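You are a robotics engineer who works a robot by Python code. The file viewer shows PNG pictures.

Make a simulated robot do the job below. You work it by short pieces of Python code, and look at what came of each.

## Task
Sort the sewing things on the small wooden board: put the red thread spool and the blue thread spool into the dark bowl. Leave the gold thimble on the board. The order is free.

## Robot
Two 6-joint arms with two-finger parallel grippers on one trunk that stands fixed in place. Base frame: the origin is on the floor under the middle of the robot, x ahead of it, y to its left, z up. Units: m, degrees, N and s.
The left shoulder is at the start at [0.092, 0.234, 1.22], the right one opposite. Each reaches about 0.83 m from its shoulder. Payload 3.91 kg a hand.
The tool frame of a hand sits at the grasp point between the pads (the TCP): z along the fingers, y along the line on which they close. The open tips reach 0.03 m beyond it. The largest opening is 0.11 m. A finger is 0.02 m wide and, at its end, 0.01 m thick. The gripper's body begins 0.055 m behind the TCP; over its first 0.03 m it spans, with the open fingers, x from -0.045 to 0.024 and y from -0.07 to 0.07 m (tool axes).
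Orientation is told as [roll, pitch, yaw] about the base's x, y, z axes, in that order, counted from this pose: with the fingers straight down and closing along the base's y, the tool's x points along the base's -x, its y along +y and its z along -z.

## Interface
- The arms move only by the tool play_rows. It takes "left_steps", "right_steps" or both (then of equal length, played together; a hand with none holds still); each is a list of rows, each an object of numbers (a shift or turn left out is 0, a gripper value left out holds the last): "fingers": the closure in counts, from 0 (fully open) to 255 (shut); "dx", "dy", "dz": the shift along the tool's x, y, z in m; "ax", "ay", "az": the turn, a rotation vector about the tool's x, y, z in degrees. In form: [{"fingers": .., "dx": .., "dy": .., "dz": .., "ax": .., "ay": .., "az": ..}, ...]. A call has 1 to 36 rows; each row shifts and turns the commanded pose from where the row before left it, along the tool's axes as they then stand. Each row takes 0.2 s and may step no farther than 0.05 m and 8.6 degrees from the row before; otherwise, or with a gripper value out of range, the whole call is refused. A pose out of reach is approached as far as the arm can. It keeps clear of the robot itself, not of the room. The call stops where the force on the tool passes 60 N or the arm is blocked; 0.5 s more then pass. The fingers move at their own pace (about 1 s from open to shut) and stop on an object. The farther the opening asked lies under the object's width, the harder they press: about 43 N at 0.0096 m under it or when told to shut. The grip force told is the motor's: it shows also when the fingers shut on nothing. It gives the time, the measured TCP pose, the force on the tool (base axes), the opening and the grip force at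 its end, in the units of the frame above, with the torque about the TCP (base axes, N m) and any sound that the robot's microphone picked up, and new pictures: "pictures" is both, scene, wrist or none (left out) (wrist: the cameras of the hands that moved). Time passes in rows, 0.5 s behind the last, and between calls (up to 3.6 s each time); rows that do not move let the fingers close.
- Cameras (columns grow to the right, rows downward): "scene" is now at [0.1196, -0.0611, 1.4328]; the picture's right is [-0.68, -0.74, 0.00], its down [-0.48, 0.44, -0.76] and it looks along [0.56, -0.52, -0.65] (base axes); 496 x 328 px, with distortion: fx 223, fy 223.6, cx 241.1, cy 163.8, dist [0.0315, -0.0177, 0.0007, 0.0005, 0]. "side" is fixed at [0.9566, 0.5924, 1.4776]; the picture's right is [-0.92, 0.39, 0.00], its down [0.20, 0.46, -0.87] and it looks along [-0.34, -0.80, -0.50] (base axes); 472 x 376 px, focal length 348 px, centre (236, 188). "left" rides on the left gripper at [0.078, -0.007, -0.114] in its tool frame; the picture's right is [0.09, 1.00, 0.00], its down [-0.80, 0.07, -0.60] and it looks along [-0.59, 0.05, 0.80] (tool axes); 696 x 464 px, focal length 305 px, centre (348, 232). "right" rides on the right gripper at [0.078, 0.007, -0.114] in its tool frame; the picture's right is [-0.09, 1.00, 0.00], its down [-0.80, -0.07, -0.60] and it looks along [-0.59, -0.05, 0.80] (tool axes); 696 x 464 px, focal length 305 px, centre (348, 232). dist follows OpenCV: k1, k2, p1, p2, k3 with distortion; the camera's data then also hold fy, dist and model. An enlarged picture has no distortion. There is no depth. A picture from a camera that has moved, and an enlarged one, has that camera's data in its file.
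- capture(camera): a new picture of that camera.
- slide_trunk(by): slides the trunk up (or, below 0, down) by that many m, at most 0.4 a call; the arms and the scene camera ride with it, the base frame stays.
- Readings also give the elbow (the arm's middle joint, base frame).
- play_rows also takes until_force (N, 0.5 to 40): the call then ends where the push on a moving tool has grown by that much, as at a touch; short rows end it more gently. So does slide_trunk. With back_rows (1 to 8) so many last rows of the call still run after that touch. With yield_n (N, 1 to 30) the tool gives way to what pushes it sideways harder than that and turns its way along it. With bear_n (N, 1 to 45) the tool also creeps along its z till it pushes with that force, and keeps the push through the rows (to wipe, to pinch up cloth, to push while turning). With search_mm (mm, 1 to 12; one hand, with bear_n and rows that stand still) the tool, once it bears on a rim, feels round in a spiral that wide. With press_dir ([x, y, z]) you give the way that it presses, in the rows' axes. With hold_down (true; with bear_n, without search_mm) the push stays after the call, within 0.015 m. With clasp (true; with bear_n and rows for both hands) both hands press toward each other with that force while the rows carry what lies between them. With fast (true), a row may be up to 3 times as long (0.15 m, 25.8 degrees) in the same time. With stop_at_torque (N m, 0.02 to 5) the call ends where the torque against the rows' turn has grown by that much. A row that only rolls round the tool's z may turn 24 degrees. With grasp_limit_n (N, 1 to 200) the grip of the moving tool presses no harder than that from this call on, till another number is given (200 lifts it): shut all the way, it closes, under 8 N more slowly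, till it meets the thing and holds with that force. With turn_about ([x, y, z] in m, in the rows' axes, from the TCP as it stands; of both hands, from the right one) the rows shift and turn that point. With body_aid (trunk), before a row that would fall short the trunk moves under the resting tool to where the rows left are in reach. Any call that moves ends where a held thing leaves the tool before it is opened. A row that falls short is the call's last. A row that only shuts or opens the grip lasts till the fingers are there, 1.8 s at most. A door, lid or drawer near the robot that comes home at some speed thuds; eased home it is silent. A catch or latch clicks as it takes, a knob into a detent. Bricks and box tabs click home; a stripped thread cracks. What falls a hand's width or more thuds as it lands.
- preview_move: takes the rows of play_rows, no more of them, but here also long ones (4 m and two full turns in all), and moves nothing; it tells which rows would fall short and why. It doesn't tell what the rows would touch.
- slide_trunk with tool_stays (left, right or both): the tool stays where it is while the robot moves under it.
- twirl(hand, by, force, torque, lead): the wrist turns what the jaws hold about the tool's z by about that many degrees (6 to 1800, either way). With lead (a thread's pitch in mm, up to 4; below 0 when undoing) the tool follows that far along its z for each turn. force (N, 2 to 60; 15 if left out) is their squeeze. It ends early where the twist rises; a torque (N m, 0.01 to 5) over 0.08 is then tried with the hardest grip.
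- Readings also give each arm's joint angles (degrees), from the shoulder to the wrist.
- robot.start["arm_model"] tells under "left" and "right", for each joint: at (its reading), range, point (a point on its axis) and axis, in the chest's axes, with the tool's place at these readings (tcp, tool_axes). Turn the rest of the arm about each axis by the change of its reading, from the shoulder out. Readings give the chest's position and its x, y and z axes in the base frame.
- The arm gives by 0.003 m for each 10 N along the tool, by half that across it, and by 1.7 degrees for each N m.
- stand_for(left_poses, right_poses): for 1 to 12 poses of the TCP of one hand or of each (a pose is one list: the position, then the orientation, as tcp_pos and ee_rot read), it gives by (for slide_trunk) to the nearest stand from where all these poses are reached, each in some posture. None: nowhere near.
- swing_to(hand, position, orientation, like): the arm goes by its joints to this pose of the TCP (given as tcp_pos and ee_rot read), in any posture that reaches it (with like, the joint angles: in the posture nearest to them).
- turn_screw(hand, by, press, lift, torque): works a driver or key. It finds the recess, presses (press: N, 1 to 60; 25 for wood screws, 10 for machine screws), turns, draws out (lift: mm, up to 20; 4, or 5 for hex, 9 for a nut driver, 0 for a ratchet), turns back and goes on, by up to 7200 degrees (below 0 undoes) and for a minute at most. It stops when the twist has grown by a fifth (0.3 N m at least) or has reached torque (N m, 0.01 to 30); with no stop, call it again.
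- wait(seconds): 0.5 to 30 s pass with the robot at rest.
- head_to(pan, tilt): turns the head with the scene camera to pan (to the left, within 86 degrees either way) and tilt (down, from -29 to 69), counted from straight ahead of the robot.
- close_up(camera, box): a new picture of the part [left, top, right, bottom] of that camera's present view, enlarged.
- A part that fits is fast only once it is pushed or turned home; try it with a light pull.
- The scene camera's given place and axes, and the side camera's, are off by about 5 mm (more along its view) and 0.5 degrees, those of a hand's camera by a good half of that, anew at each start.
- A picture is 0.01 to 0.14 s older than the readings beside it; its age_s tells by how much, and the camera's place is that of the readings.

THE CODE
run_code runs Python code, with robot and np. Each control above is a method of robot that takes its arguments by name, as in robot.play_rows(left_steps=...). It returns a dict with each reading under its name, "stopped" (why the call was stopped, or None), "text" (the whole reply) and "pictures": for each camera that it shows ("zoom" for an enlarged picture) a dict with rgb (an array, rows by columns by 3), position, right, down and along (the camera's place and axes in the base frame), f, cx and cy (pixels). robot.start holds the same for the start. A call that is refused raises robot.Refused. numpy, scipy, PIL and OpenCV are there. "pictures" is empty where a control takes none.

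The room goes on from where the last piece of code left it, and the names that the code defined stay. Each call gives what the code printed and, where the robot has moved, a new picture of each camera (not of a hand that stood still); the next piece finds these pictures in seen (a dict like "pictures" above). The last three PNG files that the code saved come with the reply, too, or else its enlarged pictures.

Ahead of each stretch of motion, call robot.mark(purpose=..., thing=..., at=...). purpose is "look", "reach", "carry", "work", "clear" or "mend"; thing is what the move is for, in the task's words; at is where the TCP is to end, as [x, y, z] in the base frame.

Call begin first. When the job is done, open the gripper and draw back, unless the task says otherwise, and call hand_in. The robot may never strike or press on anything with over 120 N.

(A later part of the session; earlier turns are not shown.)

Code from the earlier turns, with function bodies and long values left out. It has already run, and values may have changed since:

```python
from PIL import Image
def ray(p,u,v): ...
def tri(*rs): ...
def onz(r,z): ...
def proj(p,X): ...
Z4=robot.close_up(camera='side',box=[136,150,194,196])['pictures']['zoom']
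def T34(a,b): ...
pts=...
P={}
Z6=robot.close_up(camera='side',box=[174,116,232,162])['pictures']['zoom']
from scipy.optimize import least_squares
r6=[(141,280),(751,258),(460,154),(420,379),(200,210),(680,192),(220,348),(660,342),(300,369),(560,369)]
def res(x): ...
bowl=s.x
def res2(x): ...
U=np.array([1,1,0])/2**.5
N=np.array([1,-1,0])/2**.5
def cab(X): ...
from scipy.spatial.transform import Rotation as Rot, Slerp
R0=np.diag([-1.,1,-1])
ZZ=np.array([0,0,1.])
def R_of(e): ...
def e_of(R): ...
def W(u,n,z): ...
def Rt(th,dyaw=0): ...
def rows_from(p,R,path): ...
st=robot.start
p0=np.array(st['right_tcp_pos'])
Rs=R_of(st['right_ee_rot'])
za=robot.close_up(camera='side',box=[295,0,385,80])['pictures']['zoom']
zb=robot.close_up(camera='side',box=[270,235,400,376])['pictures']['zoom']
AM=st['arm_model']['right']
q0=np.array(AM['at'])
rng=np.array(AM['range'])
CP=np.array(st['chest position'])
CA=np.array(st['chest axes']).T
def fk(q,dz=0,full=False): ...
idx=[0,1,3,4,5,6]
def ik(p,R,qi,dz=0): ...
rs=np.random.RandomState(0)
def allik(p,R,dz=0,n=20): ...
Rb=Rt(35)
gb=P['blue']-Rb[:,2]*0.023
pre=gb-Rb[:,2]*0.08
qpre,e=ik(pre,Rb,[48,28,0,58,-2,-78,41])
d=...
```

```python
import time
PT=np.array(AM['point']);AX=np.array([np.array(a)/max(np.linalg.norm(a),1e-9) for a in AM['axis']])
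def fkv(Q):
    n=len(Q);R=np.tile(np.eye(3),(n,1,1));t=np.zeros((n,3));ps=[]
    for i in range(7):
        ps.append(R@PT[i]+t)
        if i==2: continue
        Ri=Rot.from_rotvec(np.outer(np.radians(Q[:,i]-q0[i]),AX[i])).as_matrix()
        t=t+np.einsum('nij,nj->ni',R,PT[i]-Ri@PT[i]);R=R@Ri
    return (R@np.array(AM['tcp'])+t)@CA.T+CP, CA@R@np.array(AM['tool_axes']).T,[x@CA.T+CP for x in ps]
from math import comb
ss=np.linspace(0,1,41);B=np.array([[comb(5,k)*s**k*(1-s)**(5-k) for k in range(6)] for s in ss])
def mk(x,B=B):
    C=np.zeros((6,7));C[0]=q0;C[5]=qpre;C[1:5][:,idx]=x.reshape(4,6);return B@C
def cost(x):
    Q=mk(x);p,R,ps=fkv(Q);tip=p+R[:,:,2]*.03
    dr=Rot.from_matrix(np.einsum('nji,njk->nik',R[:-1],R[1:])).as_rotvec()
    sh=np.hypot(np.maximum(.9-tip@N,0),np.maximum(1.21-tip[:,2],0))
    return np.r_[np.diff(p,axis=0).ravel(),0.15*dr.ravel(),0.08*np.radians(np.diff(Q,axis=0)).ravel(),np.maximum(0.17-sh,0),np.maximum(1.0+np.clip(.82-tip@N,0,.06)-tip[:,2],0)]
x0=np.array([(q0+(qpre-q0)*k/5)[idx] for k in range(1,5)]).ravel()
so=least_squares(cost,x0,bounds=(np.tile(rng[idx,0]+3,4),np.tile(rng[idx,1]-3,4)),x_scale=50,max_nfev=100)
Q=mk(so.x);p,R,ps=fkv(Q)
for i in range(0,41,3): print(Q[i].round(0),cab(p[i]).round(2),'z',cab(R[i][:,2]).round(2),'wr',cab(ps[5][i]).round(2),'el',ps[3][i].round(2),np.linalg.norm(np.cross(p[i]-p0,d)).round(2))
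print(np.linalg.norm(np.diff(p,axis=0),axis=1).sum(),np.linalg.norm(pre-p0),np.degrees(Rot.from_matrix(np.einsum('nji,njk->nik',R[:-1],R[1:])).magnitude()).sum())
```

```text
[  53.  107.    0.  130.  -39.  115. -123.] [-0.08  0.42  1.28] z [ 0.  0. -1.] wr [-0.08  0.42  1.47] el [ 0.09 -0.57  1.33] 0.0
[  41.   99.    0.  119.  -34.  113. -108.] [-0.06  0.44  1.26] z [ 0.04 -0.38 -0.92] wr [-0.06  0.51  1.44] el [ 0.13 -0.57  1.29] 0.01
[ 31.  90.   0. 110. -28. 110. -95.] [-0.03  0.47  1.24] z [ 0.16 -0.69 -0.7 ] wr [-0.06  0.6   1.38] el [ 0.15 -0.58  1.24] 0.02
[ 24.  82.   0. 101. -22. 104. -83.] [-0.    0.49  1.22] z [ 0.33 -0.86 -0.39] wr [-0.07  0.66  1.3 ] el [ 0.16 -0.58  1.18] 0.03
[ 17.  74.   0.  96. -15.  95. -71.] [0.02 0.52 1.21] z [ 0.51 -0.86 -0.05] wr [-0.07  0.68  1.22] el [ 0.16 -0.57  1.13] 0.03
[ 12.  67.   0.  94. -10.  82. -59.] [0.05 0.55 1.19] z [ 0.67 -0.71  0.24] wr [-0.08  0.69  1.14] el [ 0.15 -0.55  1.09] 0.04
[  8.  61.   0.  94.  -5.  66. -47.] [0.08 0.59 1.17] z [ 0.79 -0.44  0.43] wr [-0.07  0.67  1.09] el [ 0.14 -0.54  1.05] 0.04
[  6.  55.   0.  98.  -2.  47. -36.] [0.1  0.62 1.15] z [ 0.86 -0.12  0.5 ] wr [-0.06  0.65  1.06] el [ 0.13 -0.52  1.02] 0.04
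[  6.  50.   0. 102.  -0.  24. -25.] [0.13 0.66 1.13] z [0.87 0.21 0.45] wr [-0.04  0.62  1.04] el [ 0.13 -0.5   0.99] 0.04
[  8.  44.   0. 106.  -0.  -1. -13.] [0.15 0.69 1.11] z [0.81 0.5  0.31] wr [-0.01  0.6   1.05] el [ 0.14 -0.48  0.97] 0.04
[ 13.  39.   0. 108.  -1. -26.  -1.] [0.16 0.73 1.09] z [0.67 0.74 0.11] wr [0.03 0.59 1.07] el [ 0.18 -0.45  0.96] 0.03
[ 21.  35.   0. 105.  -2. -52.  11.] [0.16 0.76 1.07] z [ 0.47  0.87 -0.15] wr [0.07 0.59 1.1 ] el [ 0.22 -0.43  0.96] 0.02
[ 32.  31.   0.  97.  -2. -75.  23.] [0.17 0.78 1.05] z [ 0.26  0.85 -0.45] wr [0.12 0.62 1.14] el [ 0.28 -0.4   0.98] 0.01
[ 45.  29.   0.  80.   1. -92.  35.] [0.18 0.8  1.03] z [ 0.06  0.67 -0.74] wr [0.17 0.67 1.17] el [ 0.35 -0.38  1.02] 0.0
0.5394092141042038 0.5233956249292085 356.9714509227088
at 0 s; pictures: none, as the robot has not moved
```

```python
def plan(wp,wr,wj):
    def cost(x):
        Q=mk(x);p,R,ps=fkv(Q);tip=p+R[:,:,2]*.03
        dr=Rot.from_matrix(np.einsum('nji,njk->nik',R[:-1],R[1:])).as_rotvec()
        sh=np.hypot(np.maximum(.9-tip@N,0),np.maximum(1.21-tip[:,2],0))
        return np.r_[wp*np.diff(p,axis=0).ravel(),wr*dr.ravel(),wj*np.radians(np.diff(Q,axis=0)).ravel(),np.maximum(0.13-sh,0),np.maximum(1.0+np.clip(.82-tip@N,0,.06)-tip[:,2],0)]
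    return least_squares(cost,x0,bounds=(np.tile(rng[idx,0]+3,4),np.tile(rng[idx,1]-3,4)),x_scale=50,max_nfev=100).x
s2=np.linspace(0,1,401);B2=np.array([[comb(5,k)*s**k*(1-s)**(5-k) for k in range(6)] for s in s2])
plans={}
for w in ((1,.15,.08),(1,.3,.2),(1,.5,.3),(1,.3,.5),(1,1,.3)):
    x=plan(*w);Q=mk(x,B2);p,R,ps=fkv(Q)
    dl=np.linalg.norm(np.diff(p,axis=0),axis=1);da=np.degrees(Rot.from_matrix(np.einsum('nji,njk->nik',R[:-1],R[1:])).magnitude())
    c=np.r_[0,np.cumsum(np.maximum(dl/.045,da/8.3))];ii=[int(np.searchsorted(c,c[-1]*k/36-1e-9)) for k in range(1,37)]
    path=[(p[i],Rot.from_matrix(R[i]).as_matrix(),None) for i in ii]
    pv=robot.preview_move(right_steps=rows_from(p0,Rs,path))
    plans[w]=(x,Q,p,R,ps)
    print(w,'len',dl.sum().round(2),'rot',da.sum().round(0),'rows',c[-1].round(1),'jt',np.abs(np.diff(Q,axis=0)).sum(0).round(0),'off',np.linalg.norm(np.cross(p-p0,d),axis=1).max().round(2));print('   ',pv['text'])
# joint-linear swings to nearer targets
for u,n,z,th in [(u,n,z,th) for u in (.05,.178) for n in (.6,.7) for z in (1.0,1.08) for th in (20,35,60)]:
    q,e=ik(W(u,n,z),Rt(th),qpre)
    if e>1e-3: continue
    Q=q0+np.outer(ss,q-q0);p,R,ps=fkv(Q);dd=(p[-1]-p[0])/np.linalg.norm(p[-1]-p[0]);tip=p+.03*R[:,:,2]
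    print(u,n,z,th,q.round(0),'off',np.linalg.norm(np.cross(p-p[0],dd),axis=1).max().round(2),'maxn',(tip@N).max().round(2))
```

```text
(1, 0.15, 0.08) len 0.54 rot 357.0 rows 43.0 jt [ 92.  78.   0.  85.  46. 212. 162.] off 0.04
    every row is in reach
(1, 0.3, 0.2) len 0.64 rot 354.0 rows 42.7 jt [ 69.  79.   0.  59.  42. 212. 162.] off 0.13
    every row is in reach
(1, 0.5, 0.3) len 0.76 rot 349.0 rows 42.0 jt [ 54.  83.   0.  58.  51. 212. 162.] off 0.2
    every row is in reach
(1, 0.3, 0.5) len 0.73 rot 361.0 rows 43.5 jt [ 59.  78.   0.  58.  41. 212. 162.] off 0.18
    every row is in reach
(1, 1, 0.3) len 1.3 rot 324.0 rows 39.6 jt [ 40. 124.   0.  77. 140. 215. 162.] off 0.3
    right hand would fall short: row 7, 8, 9, 10, 11, 12, 13, 14, 15, 16, 17, 18, 19, 20, 21, 22, 23, 24, 25, 26, 27, 28, 29, 30, 31, 32, 33, 34, 35, 36 (row 7: joint 2 at its end (1 is at the shoulder); short by 0.028 m and 8.0 degrees; another posture of the arm reaches the last pose; with body_aid the robot looks for a place from which the rows are in reach)
0.05 0.6 1.0 60 [  8.  17.   0. 135. -26. -99.  36.] off 0.26 maxn 0.68
0.05 0.7 1.0 20 [  29.   46.    0.  102.   34. -115.   54.] off 0.35 maxn 0.82
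0.05 0.7 1.0 35 [  24.   43.    0.  111.   19. -109.   52.] off 0.32 maxn 0.79
0.05 0.7 1.0 60 [ 14.  33.   0. 118. -11. -91.  48.] off 0.29 maxn 0.76
0.05 0.7 1.08 60 [  23.   41.    0.  122.   -3. -104.   48.] off 0.29 maxn 0.75
0.178 0.6 1.0 60 [ 21.  -6.   0. 117. -46. -88.  30.] off 0.28 maxn 0.7
0.178 0.6 1.08 60 [  32.   -2.    0.  122.  -45. -102.   22.] off 0.29 maxn 0.69
0.178 0.7 1.0 35 [  38.   21.    0.   96.   -5. -109.   43.] off 0.35 maxn 0.82
0.178 0.7 1.0 60 [ 29.  12.   0. 103. -30. -87.  40.] off 0.3 maxn 0.78
0.178 0.7 1.08 60 [ 37.  16.   0. 107. -27. -99.  35.] off 0.31 maxn 0.77
at 0 s; pictures: scene, side
```

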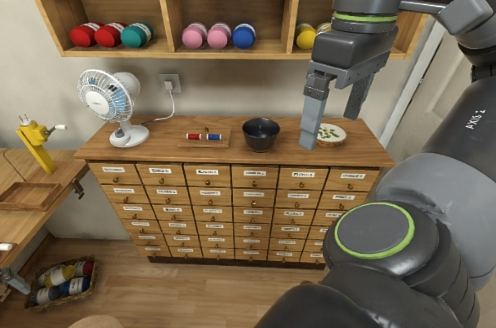

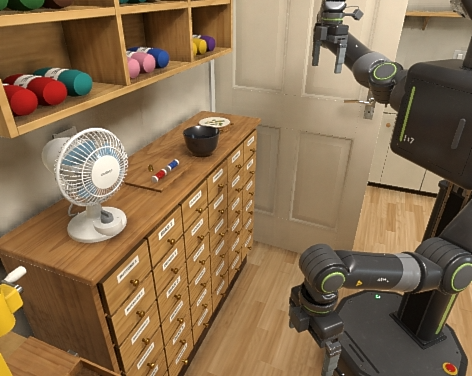

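```python
for dz in (-.3,-.2,-.1,0,.05):
    o=[]
    for nm,th in (('red',35),('red',45),('blue',25),('blue',35)):
        R=Rt(th);q,e=ik(P[nm]-R[:,2]*.023,R,qpre,dz);o.append((nm,th,round(q[4]),round(e,3)))
    print(dz,o)
x,Q,p,R,ps=plans[(1,.3,.2)]
for i in range(0,401,25):
    cam=p[i]+R[i]@np.array([.095,0,-.125])
    print(Q[i].round(0),'tcp',p[i].round(2),cab(p[i]).round(2),'wr',cab(ps[5][i]).round(2),'el',cab(ps[3][i]).round(2),'cam',cab(cam).round(2))
```

```text
-0.3 [('red', 35, -7, np.float64(0.005)), ('red', 45, -10, np.float64(0.0)), ('blue', 25, 0, np.float64(0.0)), ('blue', 35, 0, np.float64(0.0))]
-0.2 [('red', 35, -4, np.float64(0.0)), ('red', 45, -10, np.float64(0.0)), ('blue', 25, 7, np.float64(0.0)), ('blue', 35, 4, np.float64(0.0))]
-0.1 [('red', 35, -4, np.float64(0.0)), ('red', 45, -11, np.float64(0.0)), ('blue', 25, 9, np.float64(0.0)), ('blue', 35, 4, np.float64(0.0))]
0 [('red', 35, -6, np.float64(0.0)), ('red', 45, -14, np.float64(0.0)), ('blue', 25, 8, np.float64(0.0)), ('blue', 35, 2, np.float64(0.0))]
0.05 [('red', 35, -8, np.float64(0.0)), ('red', 45, -17, np.float64(0.0)), ('blue', 25, 8, np.float64(0.0)), ('blue', 35, 1, np.float64(0.0))]
[  53.  107.    0.  130.  -39.  115. -123.] tcp [ 0.24 -0.36  1.28] [-0.08  0.42  1.28] wr [-0.08  0.42  1.47] el [-0.34  0.46  1.33] cam [-0.15  0.35  1.4 ]
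[  45.  100.    0.  123.  -33.  111. -110.] tcp [ 0.26 -0.34  1.27] [-0.05  0.43  1.27] wr [-0.07  0.49  1.45] el [-0.32  0.49  1.3 ] cam [-0.11  0.39  1.41]
[ 37.  92.   0. 116. -28. 106. -98.] tcp [ 0.29 -0.32  1.26] [-0.02  0.43  1.26] wr [-0.05  0.55  1.4 ] el [-0.3   0.51  1.26] cam [-0.08  0.44  1.4 ]
[ 31.  84.   0. 111. -23.  99. -87.] tcp [ 0.32 -0.31  1.25] [0.01 0.45 1.25] wr [-0.05  0.6   1.35] el [-0.29  0.53  1.21] cam [-0.05  0.49  1.39]
[ 26.  76.   0. 107. -19.  91. -77.] tcp [ 0.36 -0.3   1.25] [0.04 0.47 1.25] wr [-0.04  0.63  1.29] el [-0.28  0.53  1.16] cam [-0.03  0.55  1.36]
[ 22.  68.   0. 104. -16.  80. -67.] tcp [ 0.4  -0.29  1.24] [0.07 0.49 1.24] wr [-0.03  0.65  1.23] el [-0.26  0.52  1.11] cam [-0.    0.6   1.33]
[ 20.  61.   0. 102. -13.  67. -58.] tcp [ 0.45 -0.3   1.24] [0.11 0.52 1.24] wr [-0.02  0.65  1.18] el [-0.25  0.51  1.07] cam [0.02 0.64 1.29]
[ 18.  55.   0. 102. -12.  53. -49.] tcp [ 0.49 -0.3   1.23] [0.14 0.56 1.23] wr [-0.01  0.64  1.14] el [-0.23  0.5   1.03] cam [0.03 0.68 1.24]
[ 17.  49.   0. 102. -11.  38. -39.] tcp [ 0.54 -0.31  1.22] [0.16 0.6  1.22] wr [0.01 0.63 1.11] el [-0.22  0.48  1.  ] cam [0.05 0.71 1.19]
[ 17.  44.   0. 103. -10.  21. -30.] tcp [ 0.58 -0.33  1.2 ] [0.18 0.65 1.2 ] wr [0.03 0.62 1.09] el [-0.2   0.47  0.98] cam [0.05 0.72 1.14]
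[ 19.  39.   0. 103. -11.   3. -21.] tcp [ 0.62 -0.35  1.18] [0.19 0.69 1.18] wr [0.05 0.61 1.09] el [-0.17  0.46  0.97] cam [0.06 0.72 1.1 ]
[ 22.  36.   0. 102. -11. -15. -11.] tcp [ 0.66 -0.38  1.16] [0.2  0.73 1.16] wr [0.07 0.61 1.09] el [-0.15  0.46  0.96] cam [0.07 0.72 1.07]
[ 26.  33.   0. 100. -11. -34.  -2.] tcp [ 0.68 -0.4   1.13] [0.2  0.77 1.13] wr [0.09 0.61 1.11] el [-0.12  0.47  0.96] cam [0.08 0.71 1.04]
[ 31.  31.   0.  97. -10. -52.   8.] tcp [ 0.7  -0.42  1.11] [0.19 0.79 1.11] wr [0.12 0.62 1.12] el [-0.09  0.48  0.97] cam [0.1  0.69 1.03]
[ 37.  29.   0.  91.  -7. -68.  18.] tcp [ 0.7  -0.44  1.08] [0.19 0.81 1.08] wr [0.14 0.64 1.14] el [-0.06  0.49  0.99] cam [0.12 0.67 1.04]
[ 43.  29.   0.  83.  -4. -84.  29.] tcp [ 0.7  -0.44  1.05] [0.18 0.81 1.05] wr [0.16 0.66 1.17] el [-0.03  0.51  1.01] cam [0.15 0.66 1.05]
[ 50.  29.   0.  72.   3. -97.  40.] tcp [ 0.69 -0.44  1.03] [0.18 0.8  1.03] wr [0.18 0.7  1.18] el [-0.01  0.52  1.04] cam [0.18 0.66 1.08]
at 0 s; pictures: none, as the robot has not moved
```

```python
x,Q,p,R,ps=plans[(1,.3,.2)]
dl=np.linalg.norm(np.diff(p,axis=0),axis=1);da=np.degrees(Rot.from_matrix(np.einsum('nji,njk->nik',R[:-1],R[1:])).magnitude())
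c=np.r_[0,np.cumsum(np.maximum(dl/.045,da/8.45))]
sv=np.interp(np.arange(1,37),c,s2)
Bv=np.array([[comb(5,k)*s**k*(1-s)**(5-k) for k in range(6)] for s in sv])
Qv=mk(x,Bv);pv_,Rv,_=fkv(Qv);off=p0-p[0]
path=[(pv_[i]+off,Rot.from_matrix(Rv[i]).as_matrix(),(95 if i>=28 else None)) for i in range(36)]
rows=rows_from(p0,Rs,path)
print(max(np.linalg.norm([r['ax'],r['ay'],r['az']]) for r in rows),Qv[-1].round(0),cab(path[-1][0]))
pv=robot.preview_move(right_steps=rows);print(pv['text'])
def L(v): return [float(a) for a in v]
if 'every row is in reach' in pv['text']:
    robot.mark(purpose='reach',thing='blue thread spool',at=L(gb))
    r=robot.play_rows(right_steps=rows);print(r['text'])
    cmd=path[-1][:2];print(cmd[0],e_of(cmd[1]))
```

```text
8.449939089404396 [ 35.  30.   0.  93.  -8. -64.  16.] [0.1915 0.8084 1.0837]
every row is in reach
t: 8.2
left_tcp_pos: [0.6398, 0.2334, 0.8689]
left_ee_rot: [0.2, 0.0, 0.0]
left_force: [-0.1, 0.6, 0.3]
left_ft_torque: [-0.03, 0.02, 0.01]
left_opening: 0.1098
left_gripper_force: 0.1
left_joint angles: [45.6, 9.9, 0.0, 63.5, 11.7, -107.8, 6.9]
left_elbow: [0.3544, 0.2647, 0.9884]
right_tcp_pos: [0.7061, -0.4382, 1.0861]
right_ee_rot: [-47.6, -65.4, 23.2]
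right_force: [0.6, -0.3, -0.3]
right_ft_torque: [-0.01, 0.0, 0.01]
right_opening: 0.0683
right_gripper_force: 0.0
right_joint angles: [34.6, 30.2, 0.0, 93.5, -8.0, -64.0, 16.0]
right_elbow: [0.2979, -0.3939, 0.9837]
right joints allow a turn about the tool's z of: [150.0, -180.0]
trunk travel left (down, up): [-0.71, 0.23]
chest position: [0.0071, -0.002, 1.2146]
chest axes: [[1.0, 0.0, -0.005], [0.0, 1.0, 0.0007], [0.005, -0.0007, 1.0]]
head pan, tilt: [-42.6, 40.1]
[ 0.70705337 -0.43617543  1.0836857 ] [-46.78278807 -65.23909603  22.3122448 ]
at 8 s; pictures: scene, right, side
```

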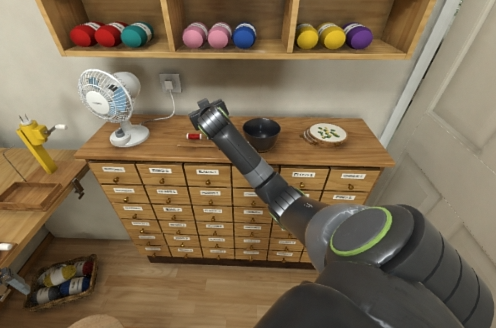

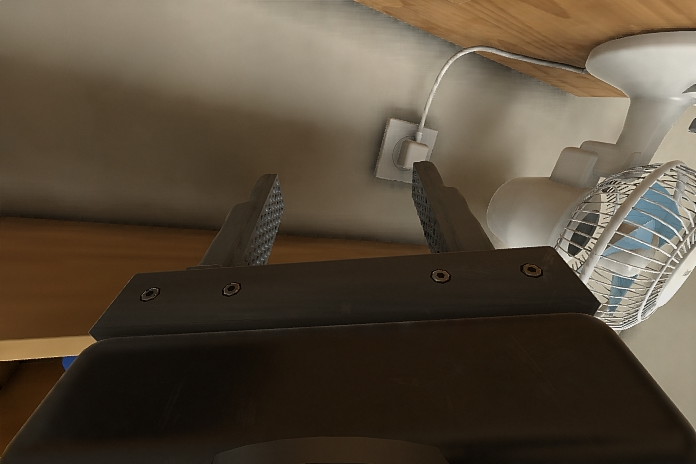

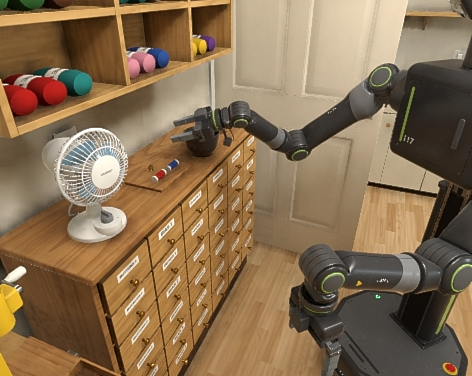

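```python
def cur(r): return np.array(r['right_tcp_pos']),R_of(r['right_ee_rot'])
def bez(C,s):
    n=len(C)-1;return sum(comb(n,k)*s**k*(1-s)**(n-k)*np.array(C[k]) for k in range(n+1))
def seg(C,Ra,Rb_,n,ease=lambda s:s,f=None):
    sl=Slerp([0,1],Rot.from_matrix([Ra,Rb_]))
    return [(bez(C,ease(k/n)),sl(min(1,ease(k/n))).as_matrix(),f) for k in range(1,n+1)]
def show(r):
    p,R=cur(r);print('stopped',r['stopped'],'tcp',cab(p),'tilt',np.degrees(np.arctan2(R[:,2]@N,-R[2,2])).round(1),'y',cab(R[:,1]),'F',r['right_force'],'open',r['right_opening'],r['right_gripper_force'],r['right_joint angles'])
pc,Rc=cur(r)
pre=gb-Rb[:,2]*0.05
path=seg([pc,pre+W(0,-.012,.03),pre],Rc,Rb,9,ease=lambda s:1.25*s-.25*s*s)
rows=rows_from(pc,Rc,path);pv=robot.preview_move(right_steps=rows);print(pv['text'])
if 'every row is in reach' in pv['text']:
    r=robot.play_rows(right_steps=rows);show(r);print(cab(pre))
    H1=robot.close_up(camera='right',box=[230,80,530,230])['pictures']['zoom'];rH1=r
    im=Image.fromarray(H1['rgb']);im.resize((im.width*2,im.height*2),Image.LANCZOS).save('h1.png')
```

```text
every row is in reach
stopped None tcp [0.1797 0.8195 1.005 ] tilt 34.9 y [ 1.      0.0027 -0.0014] F [-0.3, -0.3, -0.2] open 0.0683 0.1 [48.9, 29.3, 0.0, 68.4, 2.6, -92.3, 39.9]
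[0.1781 0.8219 1.0043]
at 10 s; pictures: scene, right, side, h1.png
```

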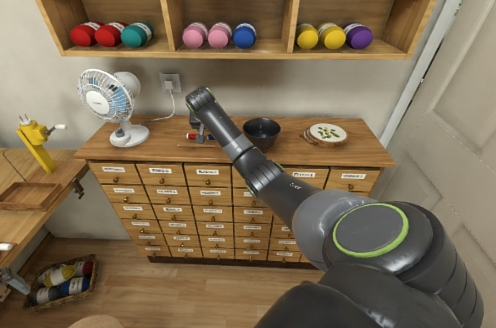

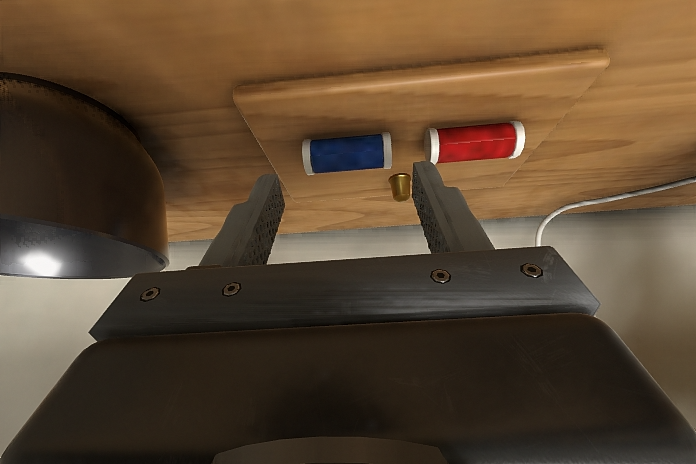

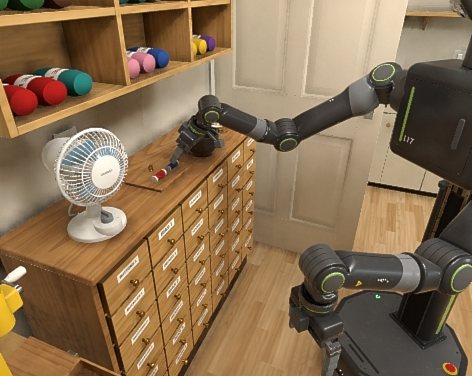

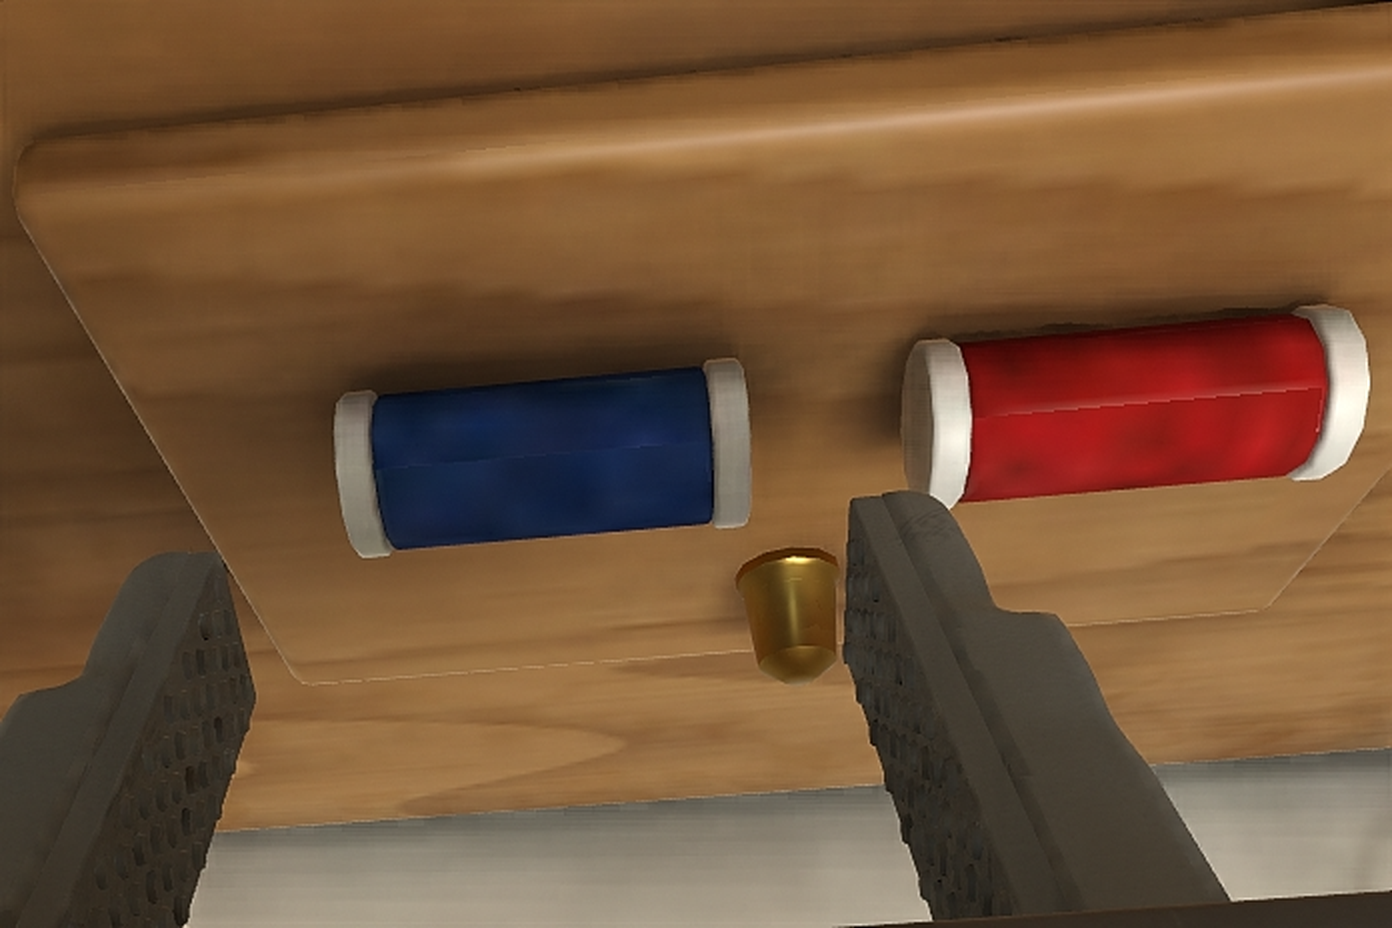

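```python
pc,Rc=cur(r)
obs={(.01,-1):(216,553),(-.01,-1):(256,697),(.01,1):(851,499),(-.01,1):(843,655)}
for (xx,sg),o in obs.items(): print(o,(2*proj(H1,pc+Rc@np.array([xx,sg*.03415,.03]))).round(0))
hob={'blue':(543,458),'red':(1130,408),'thimtop':(797,675),'thimbase':(788,577),'bBR':(303,684)}
for k,o in hob.items():
    X,e=tri(ray(H1,o[0]/2,o[1]/2),ray(Z4,pts[k][1][0]/2,pts[k][1][1]/2))
    print(k,o,(2*proj(H1,P[k])).round(0),'tri',cab(X),e,'old',cab(P[k]))
Z7=robot.close_up(camera='side',box=[140,135,205,190])['pictures']['zoom']
Z8=robot.close_up(camera='scene',box=[174,112,236,154])['pictures']['zoom']
from PIL import ImageDraw
def overlay(p,name,r,extra=[]):
    pc,Rc=cur(r);h=r['right_opening']/2
    im=Image.fromarray(p['rgb']);im=im.resize((im.width*2,im.height*2),Image.LANCZOS);D=ImageDraw.Draw(im)
    for X in [pc+Rc@np.array([xx,sg*h,.03]) for xx in(-.01,.01) for sg in(-1,1)]+list(extra):
        u,v=2*proj(p,X);D.ellipse([u-2,v-2,u+2,v+2],fill=(0,255,0))
    im.save(name)
overlay(Z7,'z7.png',r);overlay(Z8,'z8.png',r)
```

```text
(216, 553) [232. 567.]
(256, 697) [269. 721.]
(851, 499) [858. 517.]
(843, 655) [850. 677.]
blue (543, 458) [540. 480.] tri [0.1785 0.8631 0.9439] [0.002, 0.002] old [0.1781 0.8637 0.9445]
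red (1130, 408) [1124.  431.] tri [0.2584 0.8635 0.9436] [0.0021, 0.0021] old [0.2581 0.8642 0.9441]
thimtop (797, 675) [792. 694.] tri [0.2179 0.9238 0.953 ] [0.0025, 0.0025] old [0.2173 0.9241 0.9537]
thimbase (788, 577) [780. 591.] tri [0.2183 0.9233 0.9336] [0.0021, 0.0021] old [0.2172 0.9241 0.9334]
bBR (303, 684) [286. 700.] tri [0.1224 0.9538 0.9335] [0.0025, 0.0025] old [0.1187 0.9564 0.9329]
at 10 s; pictures: z7.png, z8.png
```

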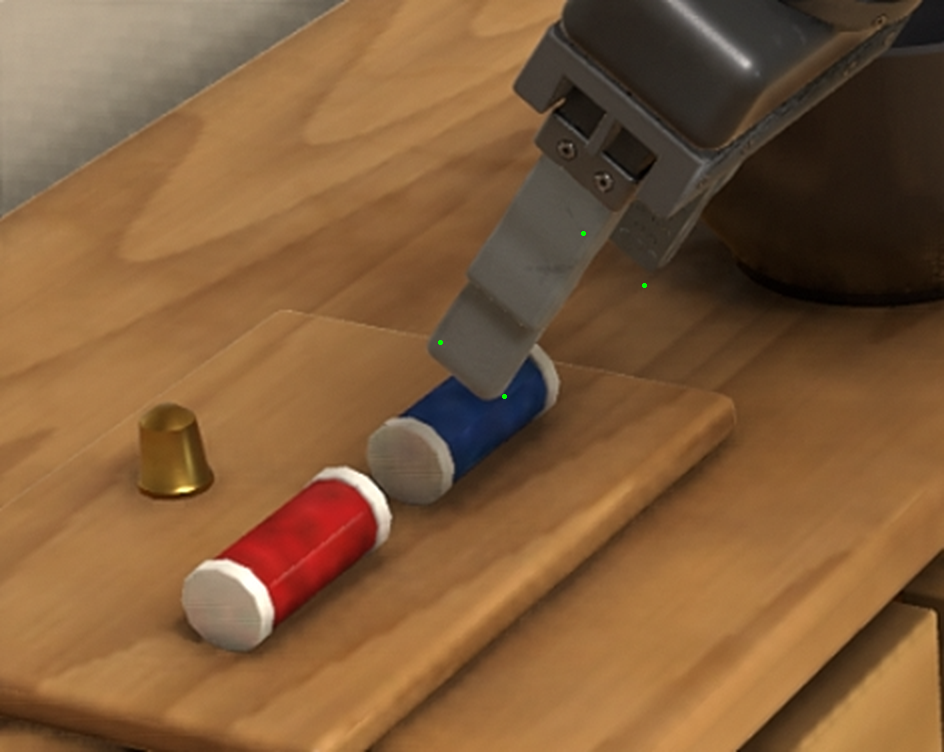

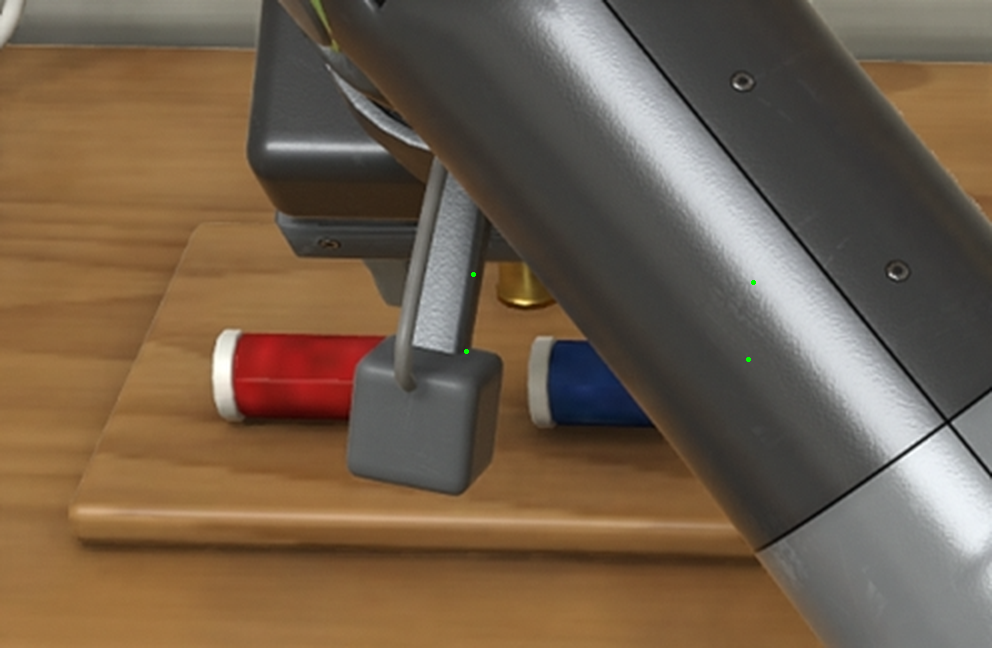

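```python
def corr(p,X,o_minus_p,frac=.7):
    # shift of the camera that explains the pixel offset (2x pixels)
    dep=(X-p['position'])@p['along'];a=np.array(o_minus_p)/2/p['f']
    return dict(t=-frac*a*dep,a=(1-frac)*a)
def app(p,c):
    q=dict(p);q['position']=p['position']+c['t'][0]*p['right']+c['t'][1]*p['down'];q['cx']=p['cx']+c['a'][0]*p['f'];q['cy']=p['cy']+c['a'][1]*p['f'];return q
tipc=pc+Rc[:,2]*.03
cH=corr(H1,tipc,(-11,-19),.75);cS=corr(Z7,tipc,(17,-14),.4)
P2={}
for k,o in hob.items():
    X,e=tri(ray(app(H1,cH),o[0]/2,o[1]/2),ray(app(Z4,cS),pts[k][1][0]/2,pts[k][1][1]/2));P2[k]=X
    print(k,cab(X),e,'old',cab(P[k]))
Hc=app(H1,cH)
zc=P2['blue'][2]
for nm,o in (('blue-',(349,476)),('blue+',(740,442)),('red-',(920,425)),('red+',(1332,392))): print(nm,cab(onz(ray(Hc,o[0]/2,o[1]/2),zc)))
print('dia',168/2/H1['f']*((P2['blue']-H1['position'])@H1['along'])*np.cos(np.radians(14.5)))
# bowl with three views
Hf=app(seen['right'],cH)
HB=robot.close_up(camera='right',box=[0,60,330,280])['pictures']['zoom']
ang=np.linspace(0,2*np.pi,48,endpoint=False)
def circ(c,rad,z): return [np.array([c[0]+rad*np.cos(a),c[1]+rad*np.sin(a),z]) for a in ang]
overlay(app(HB,cH),'hb.png',r,circ(bowl,bowl[3],bowl[2])+circ(bowl,.0414,.921))
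```

```text
blue [0.1796 0.8686 0.9411] [0.0004, 0.0004] old [0.1781 0.8637 0.9445]
red [0.2615 0.8675 0.942 ] [0.0006, 0.0006] old [0.2581 0.8642 0.9441]
thimtop [0.2201 0.9283 0.9515] [0.0004, 0.0004] old [0.2173 0.9241 0.9537]
thimbase [0.2206 0.928  0.9318] [0.0002, 0.0002] old [0.2172 0.9241 0.9334]
bBR [0.1229 0.9597 0.9312] [0.0001, 0.0001] old [0.1187 0.9564 0.9329]
blue- [0.1515 0.8683 0.9411]
blue+ [0.2076 0.868  0.9411]
red- [0.2328 0.8675 0.9411]
red+ [0.2892 0.8679 0.9411]
dia 0.023272412728484338
at 10 s; pictures: hb.png
```

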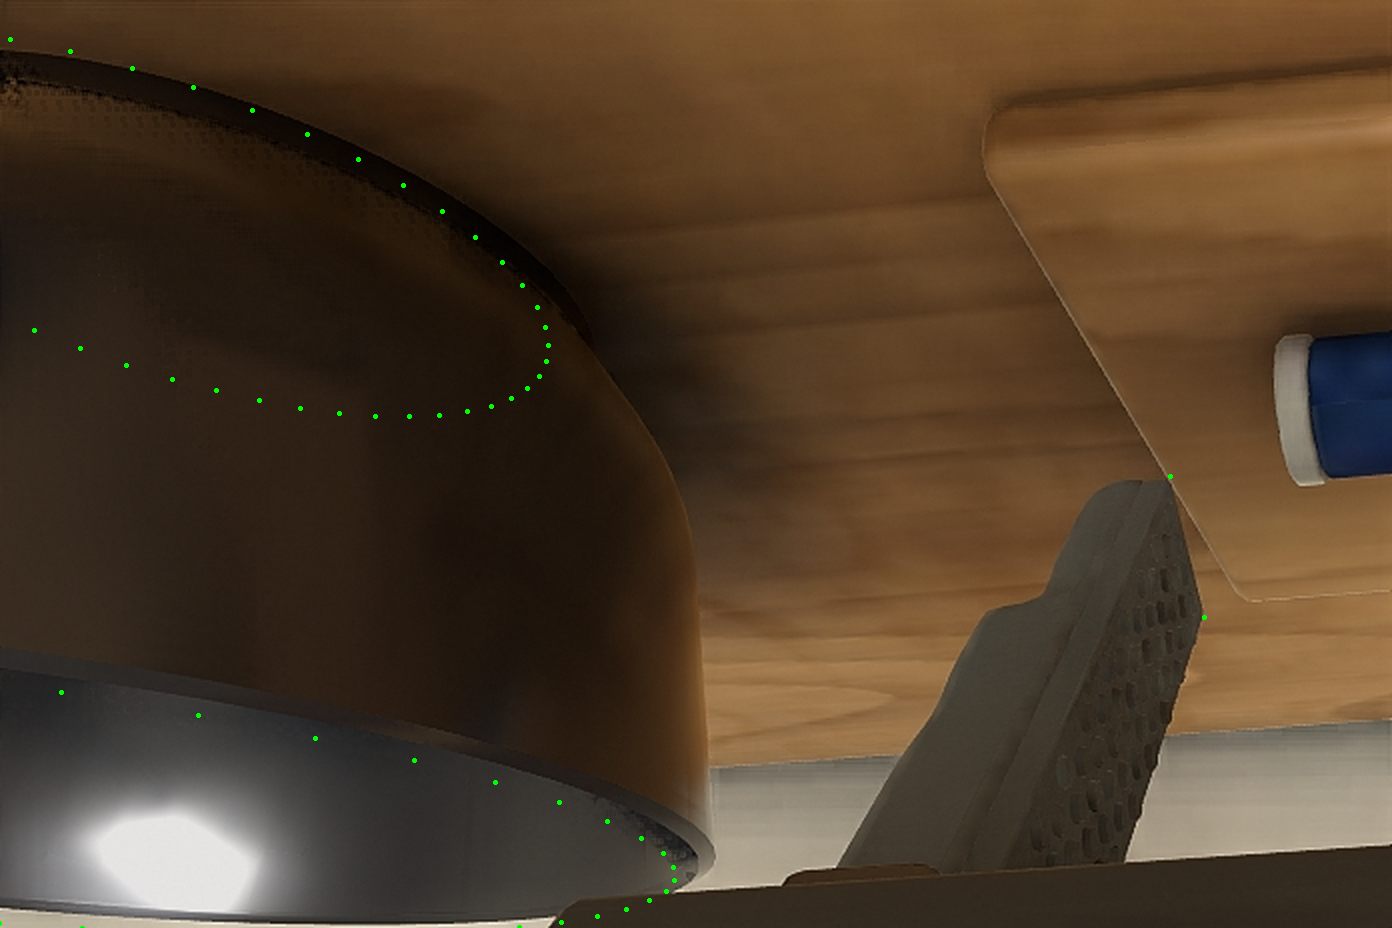

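```python
HBc=app(HB,cH);Z6c=app(Z6,cS)
rh=[(10,652),(200,683),(400,725),(560,767),(680,817),(714,857),(650,901),(500,921),(300,923),(60,912)]
def res(x):
    o=[]
    cs=np.array([[x[0]+x[3]*np.cos(a),x[1]+x[3]*np.sin(a),x[2]] for a in np.linspace(0,2*np.pi,3000)])
    for p,rs_ in ((HBc,rh),(Z6c,r6[:2]+r6[3:])):
        for u,v in rs_:
            oo,dd=ray(p,u/2,v/2);o.append(np.linalg.norm(np.cross(cs-oo,dd),axis=1).min())
    return o
s=least_squares(res,bowl+np.r_[W(.002,.004,-.003),0],diff_step=1e-4);bowl2=s.x;print(cab(s.x[:3]),s.x[3],np.round(s.fun,4))
blue=W(.1796,.868,.9415);hold=np.array([.003,0,.0235])
gb=blue-Rb@hold
pc,Rc=cur(r)
path=seg([pc,gb-Rb[:,2]*.022,gb],Rc,Rb,6)
robot.mark(purpose='reach',thing='blue thread spool',at=L(gb))
r=robot.play_rows(right_steps=rows_from(pc,Rc,path),until_force=5);show(r);print(cab(gb))
Z7=robot.close_up(camera='side',box=[140,140,200,190])['pictures']['zoom'];overlay(app(Z7,cS),'z7.png',r)
```

```text
[0.0019 0.8409 1.0052] 0.06986943370457059 [0.0002 0.0001 0.0001 0.0001 0.0001 0.0007 0.0001 0.0004 0.0003 0.0004
 0.0002 0.0002 0.0002 0.0003 0.0004 0.0001 0.0004 0.     0.0005]
stopped None tcp [0.1797 0.8572 0.9628] tilt 34.9 y [1. 0. 0.] F [-0.3, -1.0, -0.6] open 0.0683 0.1 [51.4, 29.2, 0.0, 53.3, 2.2, -79.7, 38.8]
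[0.1796 0.857  0.9625]
at 13 s; pictures: scene, right, side, z7.png
```

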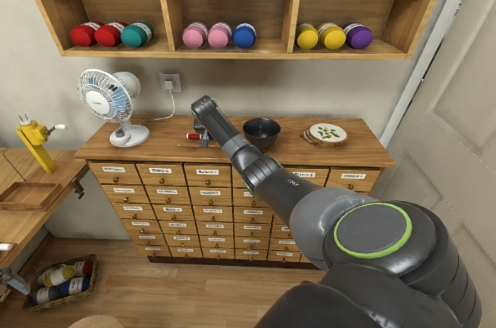

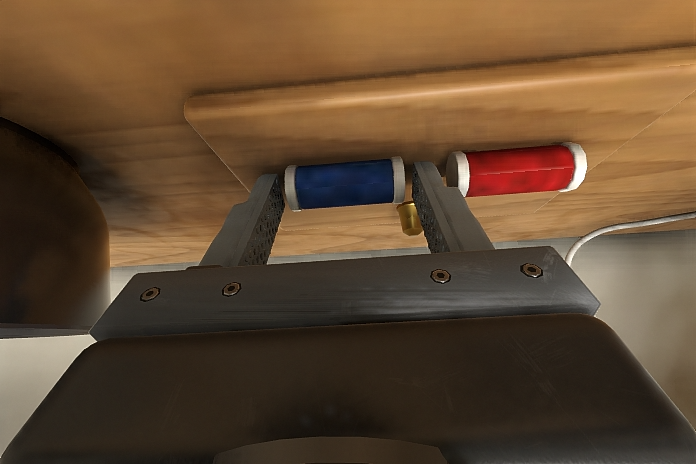

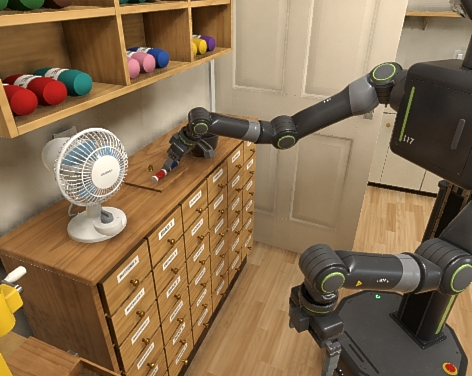

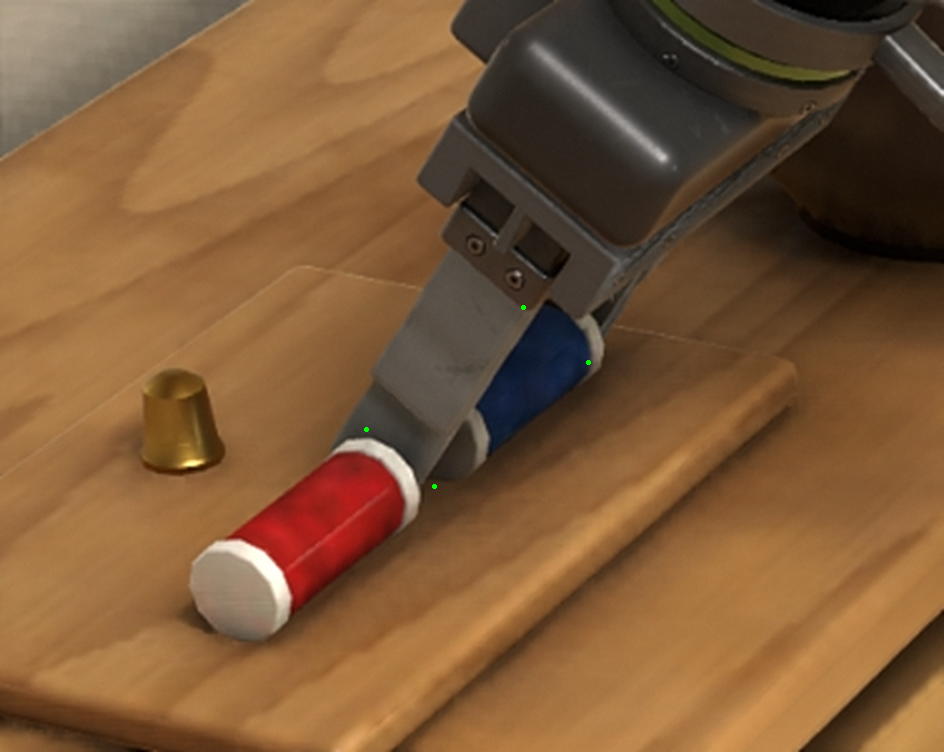

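```python
r=robot.play_rows(right_steps=[{'fingers':255}],grasp_limit_n=16);show(r)
def held(path,hold): return [(p-R@hold,R,f) for p,R,f in path]
def rimclear(path,h=.034):
    rim=np.array(circ(bowl2,.069,bowl2[2]));m=[]
    pp=np.array([[x,y,z] for x in(-.01,.014) for y in(-h-.016,-.02,0,.02,h+.016) for z in np.linspace(-.055,.035,10)]+[[x,y,-.055] for x in np.linspace(-.045,.024,8) for y in np.linspace(-.07,.07,15)])
    for p,R,f in path: m.append(np.linalg.norm((p+pp@R.T)[:,None]-rim[None],axis=2).min())
    return np.round(m,3)
if .05<r['right_opening']<.06:
    pc,Rc=cur(r);s0=pc+Rc@hold
    sm=lambda s:.5*s+.5*(3*s*s-2*s**3)
    path=held(seg([s0,W(.18,.85,1.03),W(.16,.845,1.07),W(.02,.848,1.07),W(.002,.848,1.03)],Rc,Rt(20),14,ease=sm),hold)
    print(rimclear(path,.028))
    rows=rows_from(pc,Rc,path);pv=robot.preview_move(right_steps=rows);print(pv['text'])
    if 'every row is in reach' in pv['text'] and rimclear(path,.028).min()>.015:
        robot.mark(purpose='carry',thing='blue thread spool',at=L(W(.002,.85,.943)-Rt(10)@hold))
        r=robot.play_rows(right_steps=rows);show(r)
        HB=robot.close_up(camera='right',box=[170,0,530,240])['pictures']['zoom']
        HB['rgb']=(255*(HB['rgb']/255.)**.6).astype(np.uint8)
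        overlay(app(HB,cH),'hb.png',r,circ(bowl2,bowl2[3],bowl2[2])+circ(bowl2,.038,.924))
```

```text
stopped None tcp [0.1795 0.8571 0.9627] tilt 35.1 y [ 1.      0.0027 -0.0014] F [0.4, -0.1, 1.4] open 0.0552 13.1 [51.3, 29.2, 0.0, 53.4, 2.3, -79.6, 38.8]
[0.044 0.05  0.06  0.054 0.044 0.033 0.03  0.035 0.036 0.035 0.03  0.026
 0.026 0.027]
every row is in reach
stopped None tcp [0.0021 0.847  1.0518] tilt 20.1 y [ 1.    -0.007 -0.   ] F [0.3, -0.3, -0.7] open 0.0552 12.7 [44.2, 54.8, 0.0, 68.1, 35.1, -102.4, 32.1]
at 19 s; pictures: scene, right, side, hb.png
```

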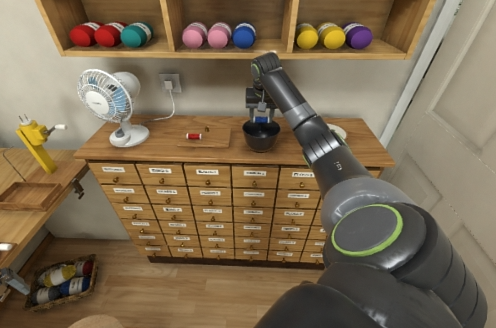

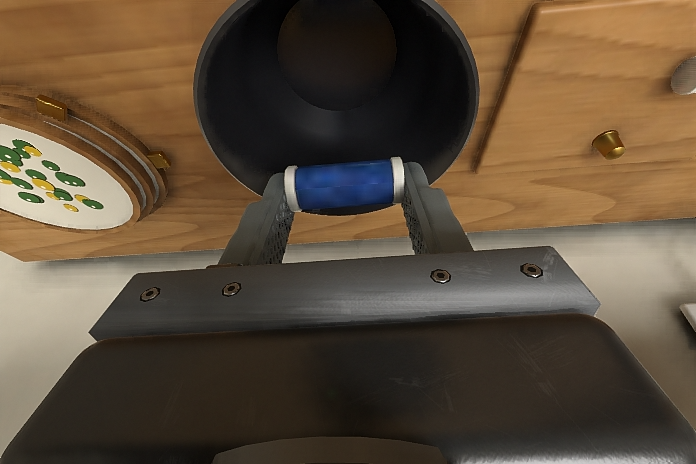

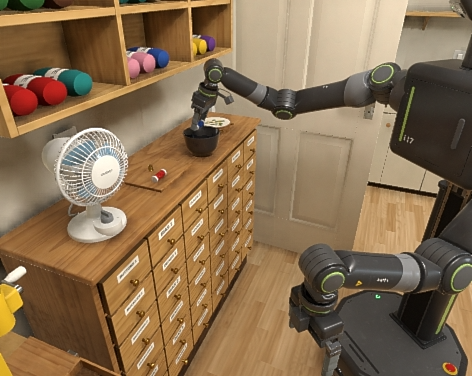

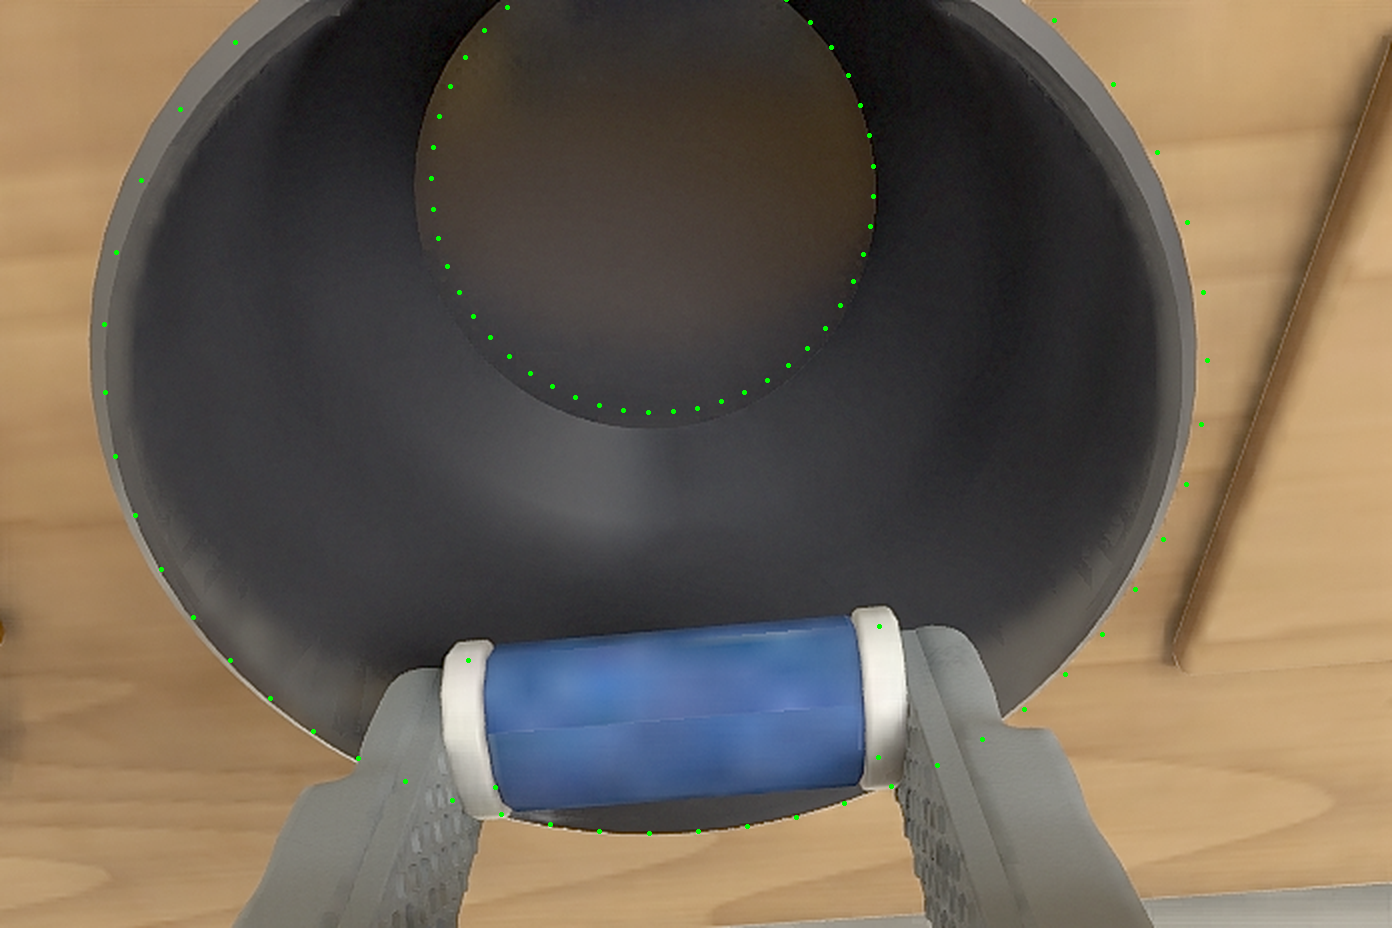

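```python
bowl2[:2]+=W(-.0015,0,0)[:2]
pc,Rc=cur(r);s0=pc+Rc@hold
tgt=W(.0005,.853,.9435)
path=held(seg([s0,tgt],Rc,Rt(11),8),hold);print(rimclear(path,.032))
rows=rows_from(pc,Rc,path);pv=robot.preview_move(right_steps=rows);print(pv['text'])
if 'every row is in reach' in pv['text']:
    r=robot.play_rows(right_steps=rows,until_force=3.5);show(r);pc,Rc=cur(r);print(cab(pc+Rc@hold))
    Image.fromarray(robot.close_up(camera='side',box=[160,90,250,165])['pictures']['zoom']['rgb']).save('s.png')
```

```text
[0.014 0.014 0.016 0.017 0.018 0.018 0.019 0.012]
every row is in reach
stopped None tcp [-3.000e-04  8.499e-01  9.668e-01] tilt 10.8 y [1.     0.0046 0.0034] F [0.7, -0.3, 0.2] open 0.0552 13.0 [44.3, 50.1, 0.0, 53.7, 34.5, -97.4, 27.0]
[-2.000e-04  8.514e-01  9.432e-01]
at 22 s; pictures: scene, right, side, s.png
```

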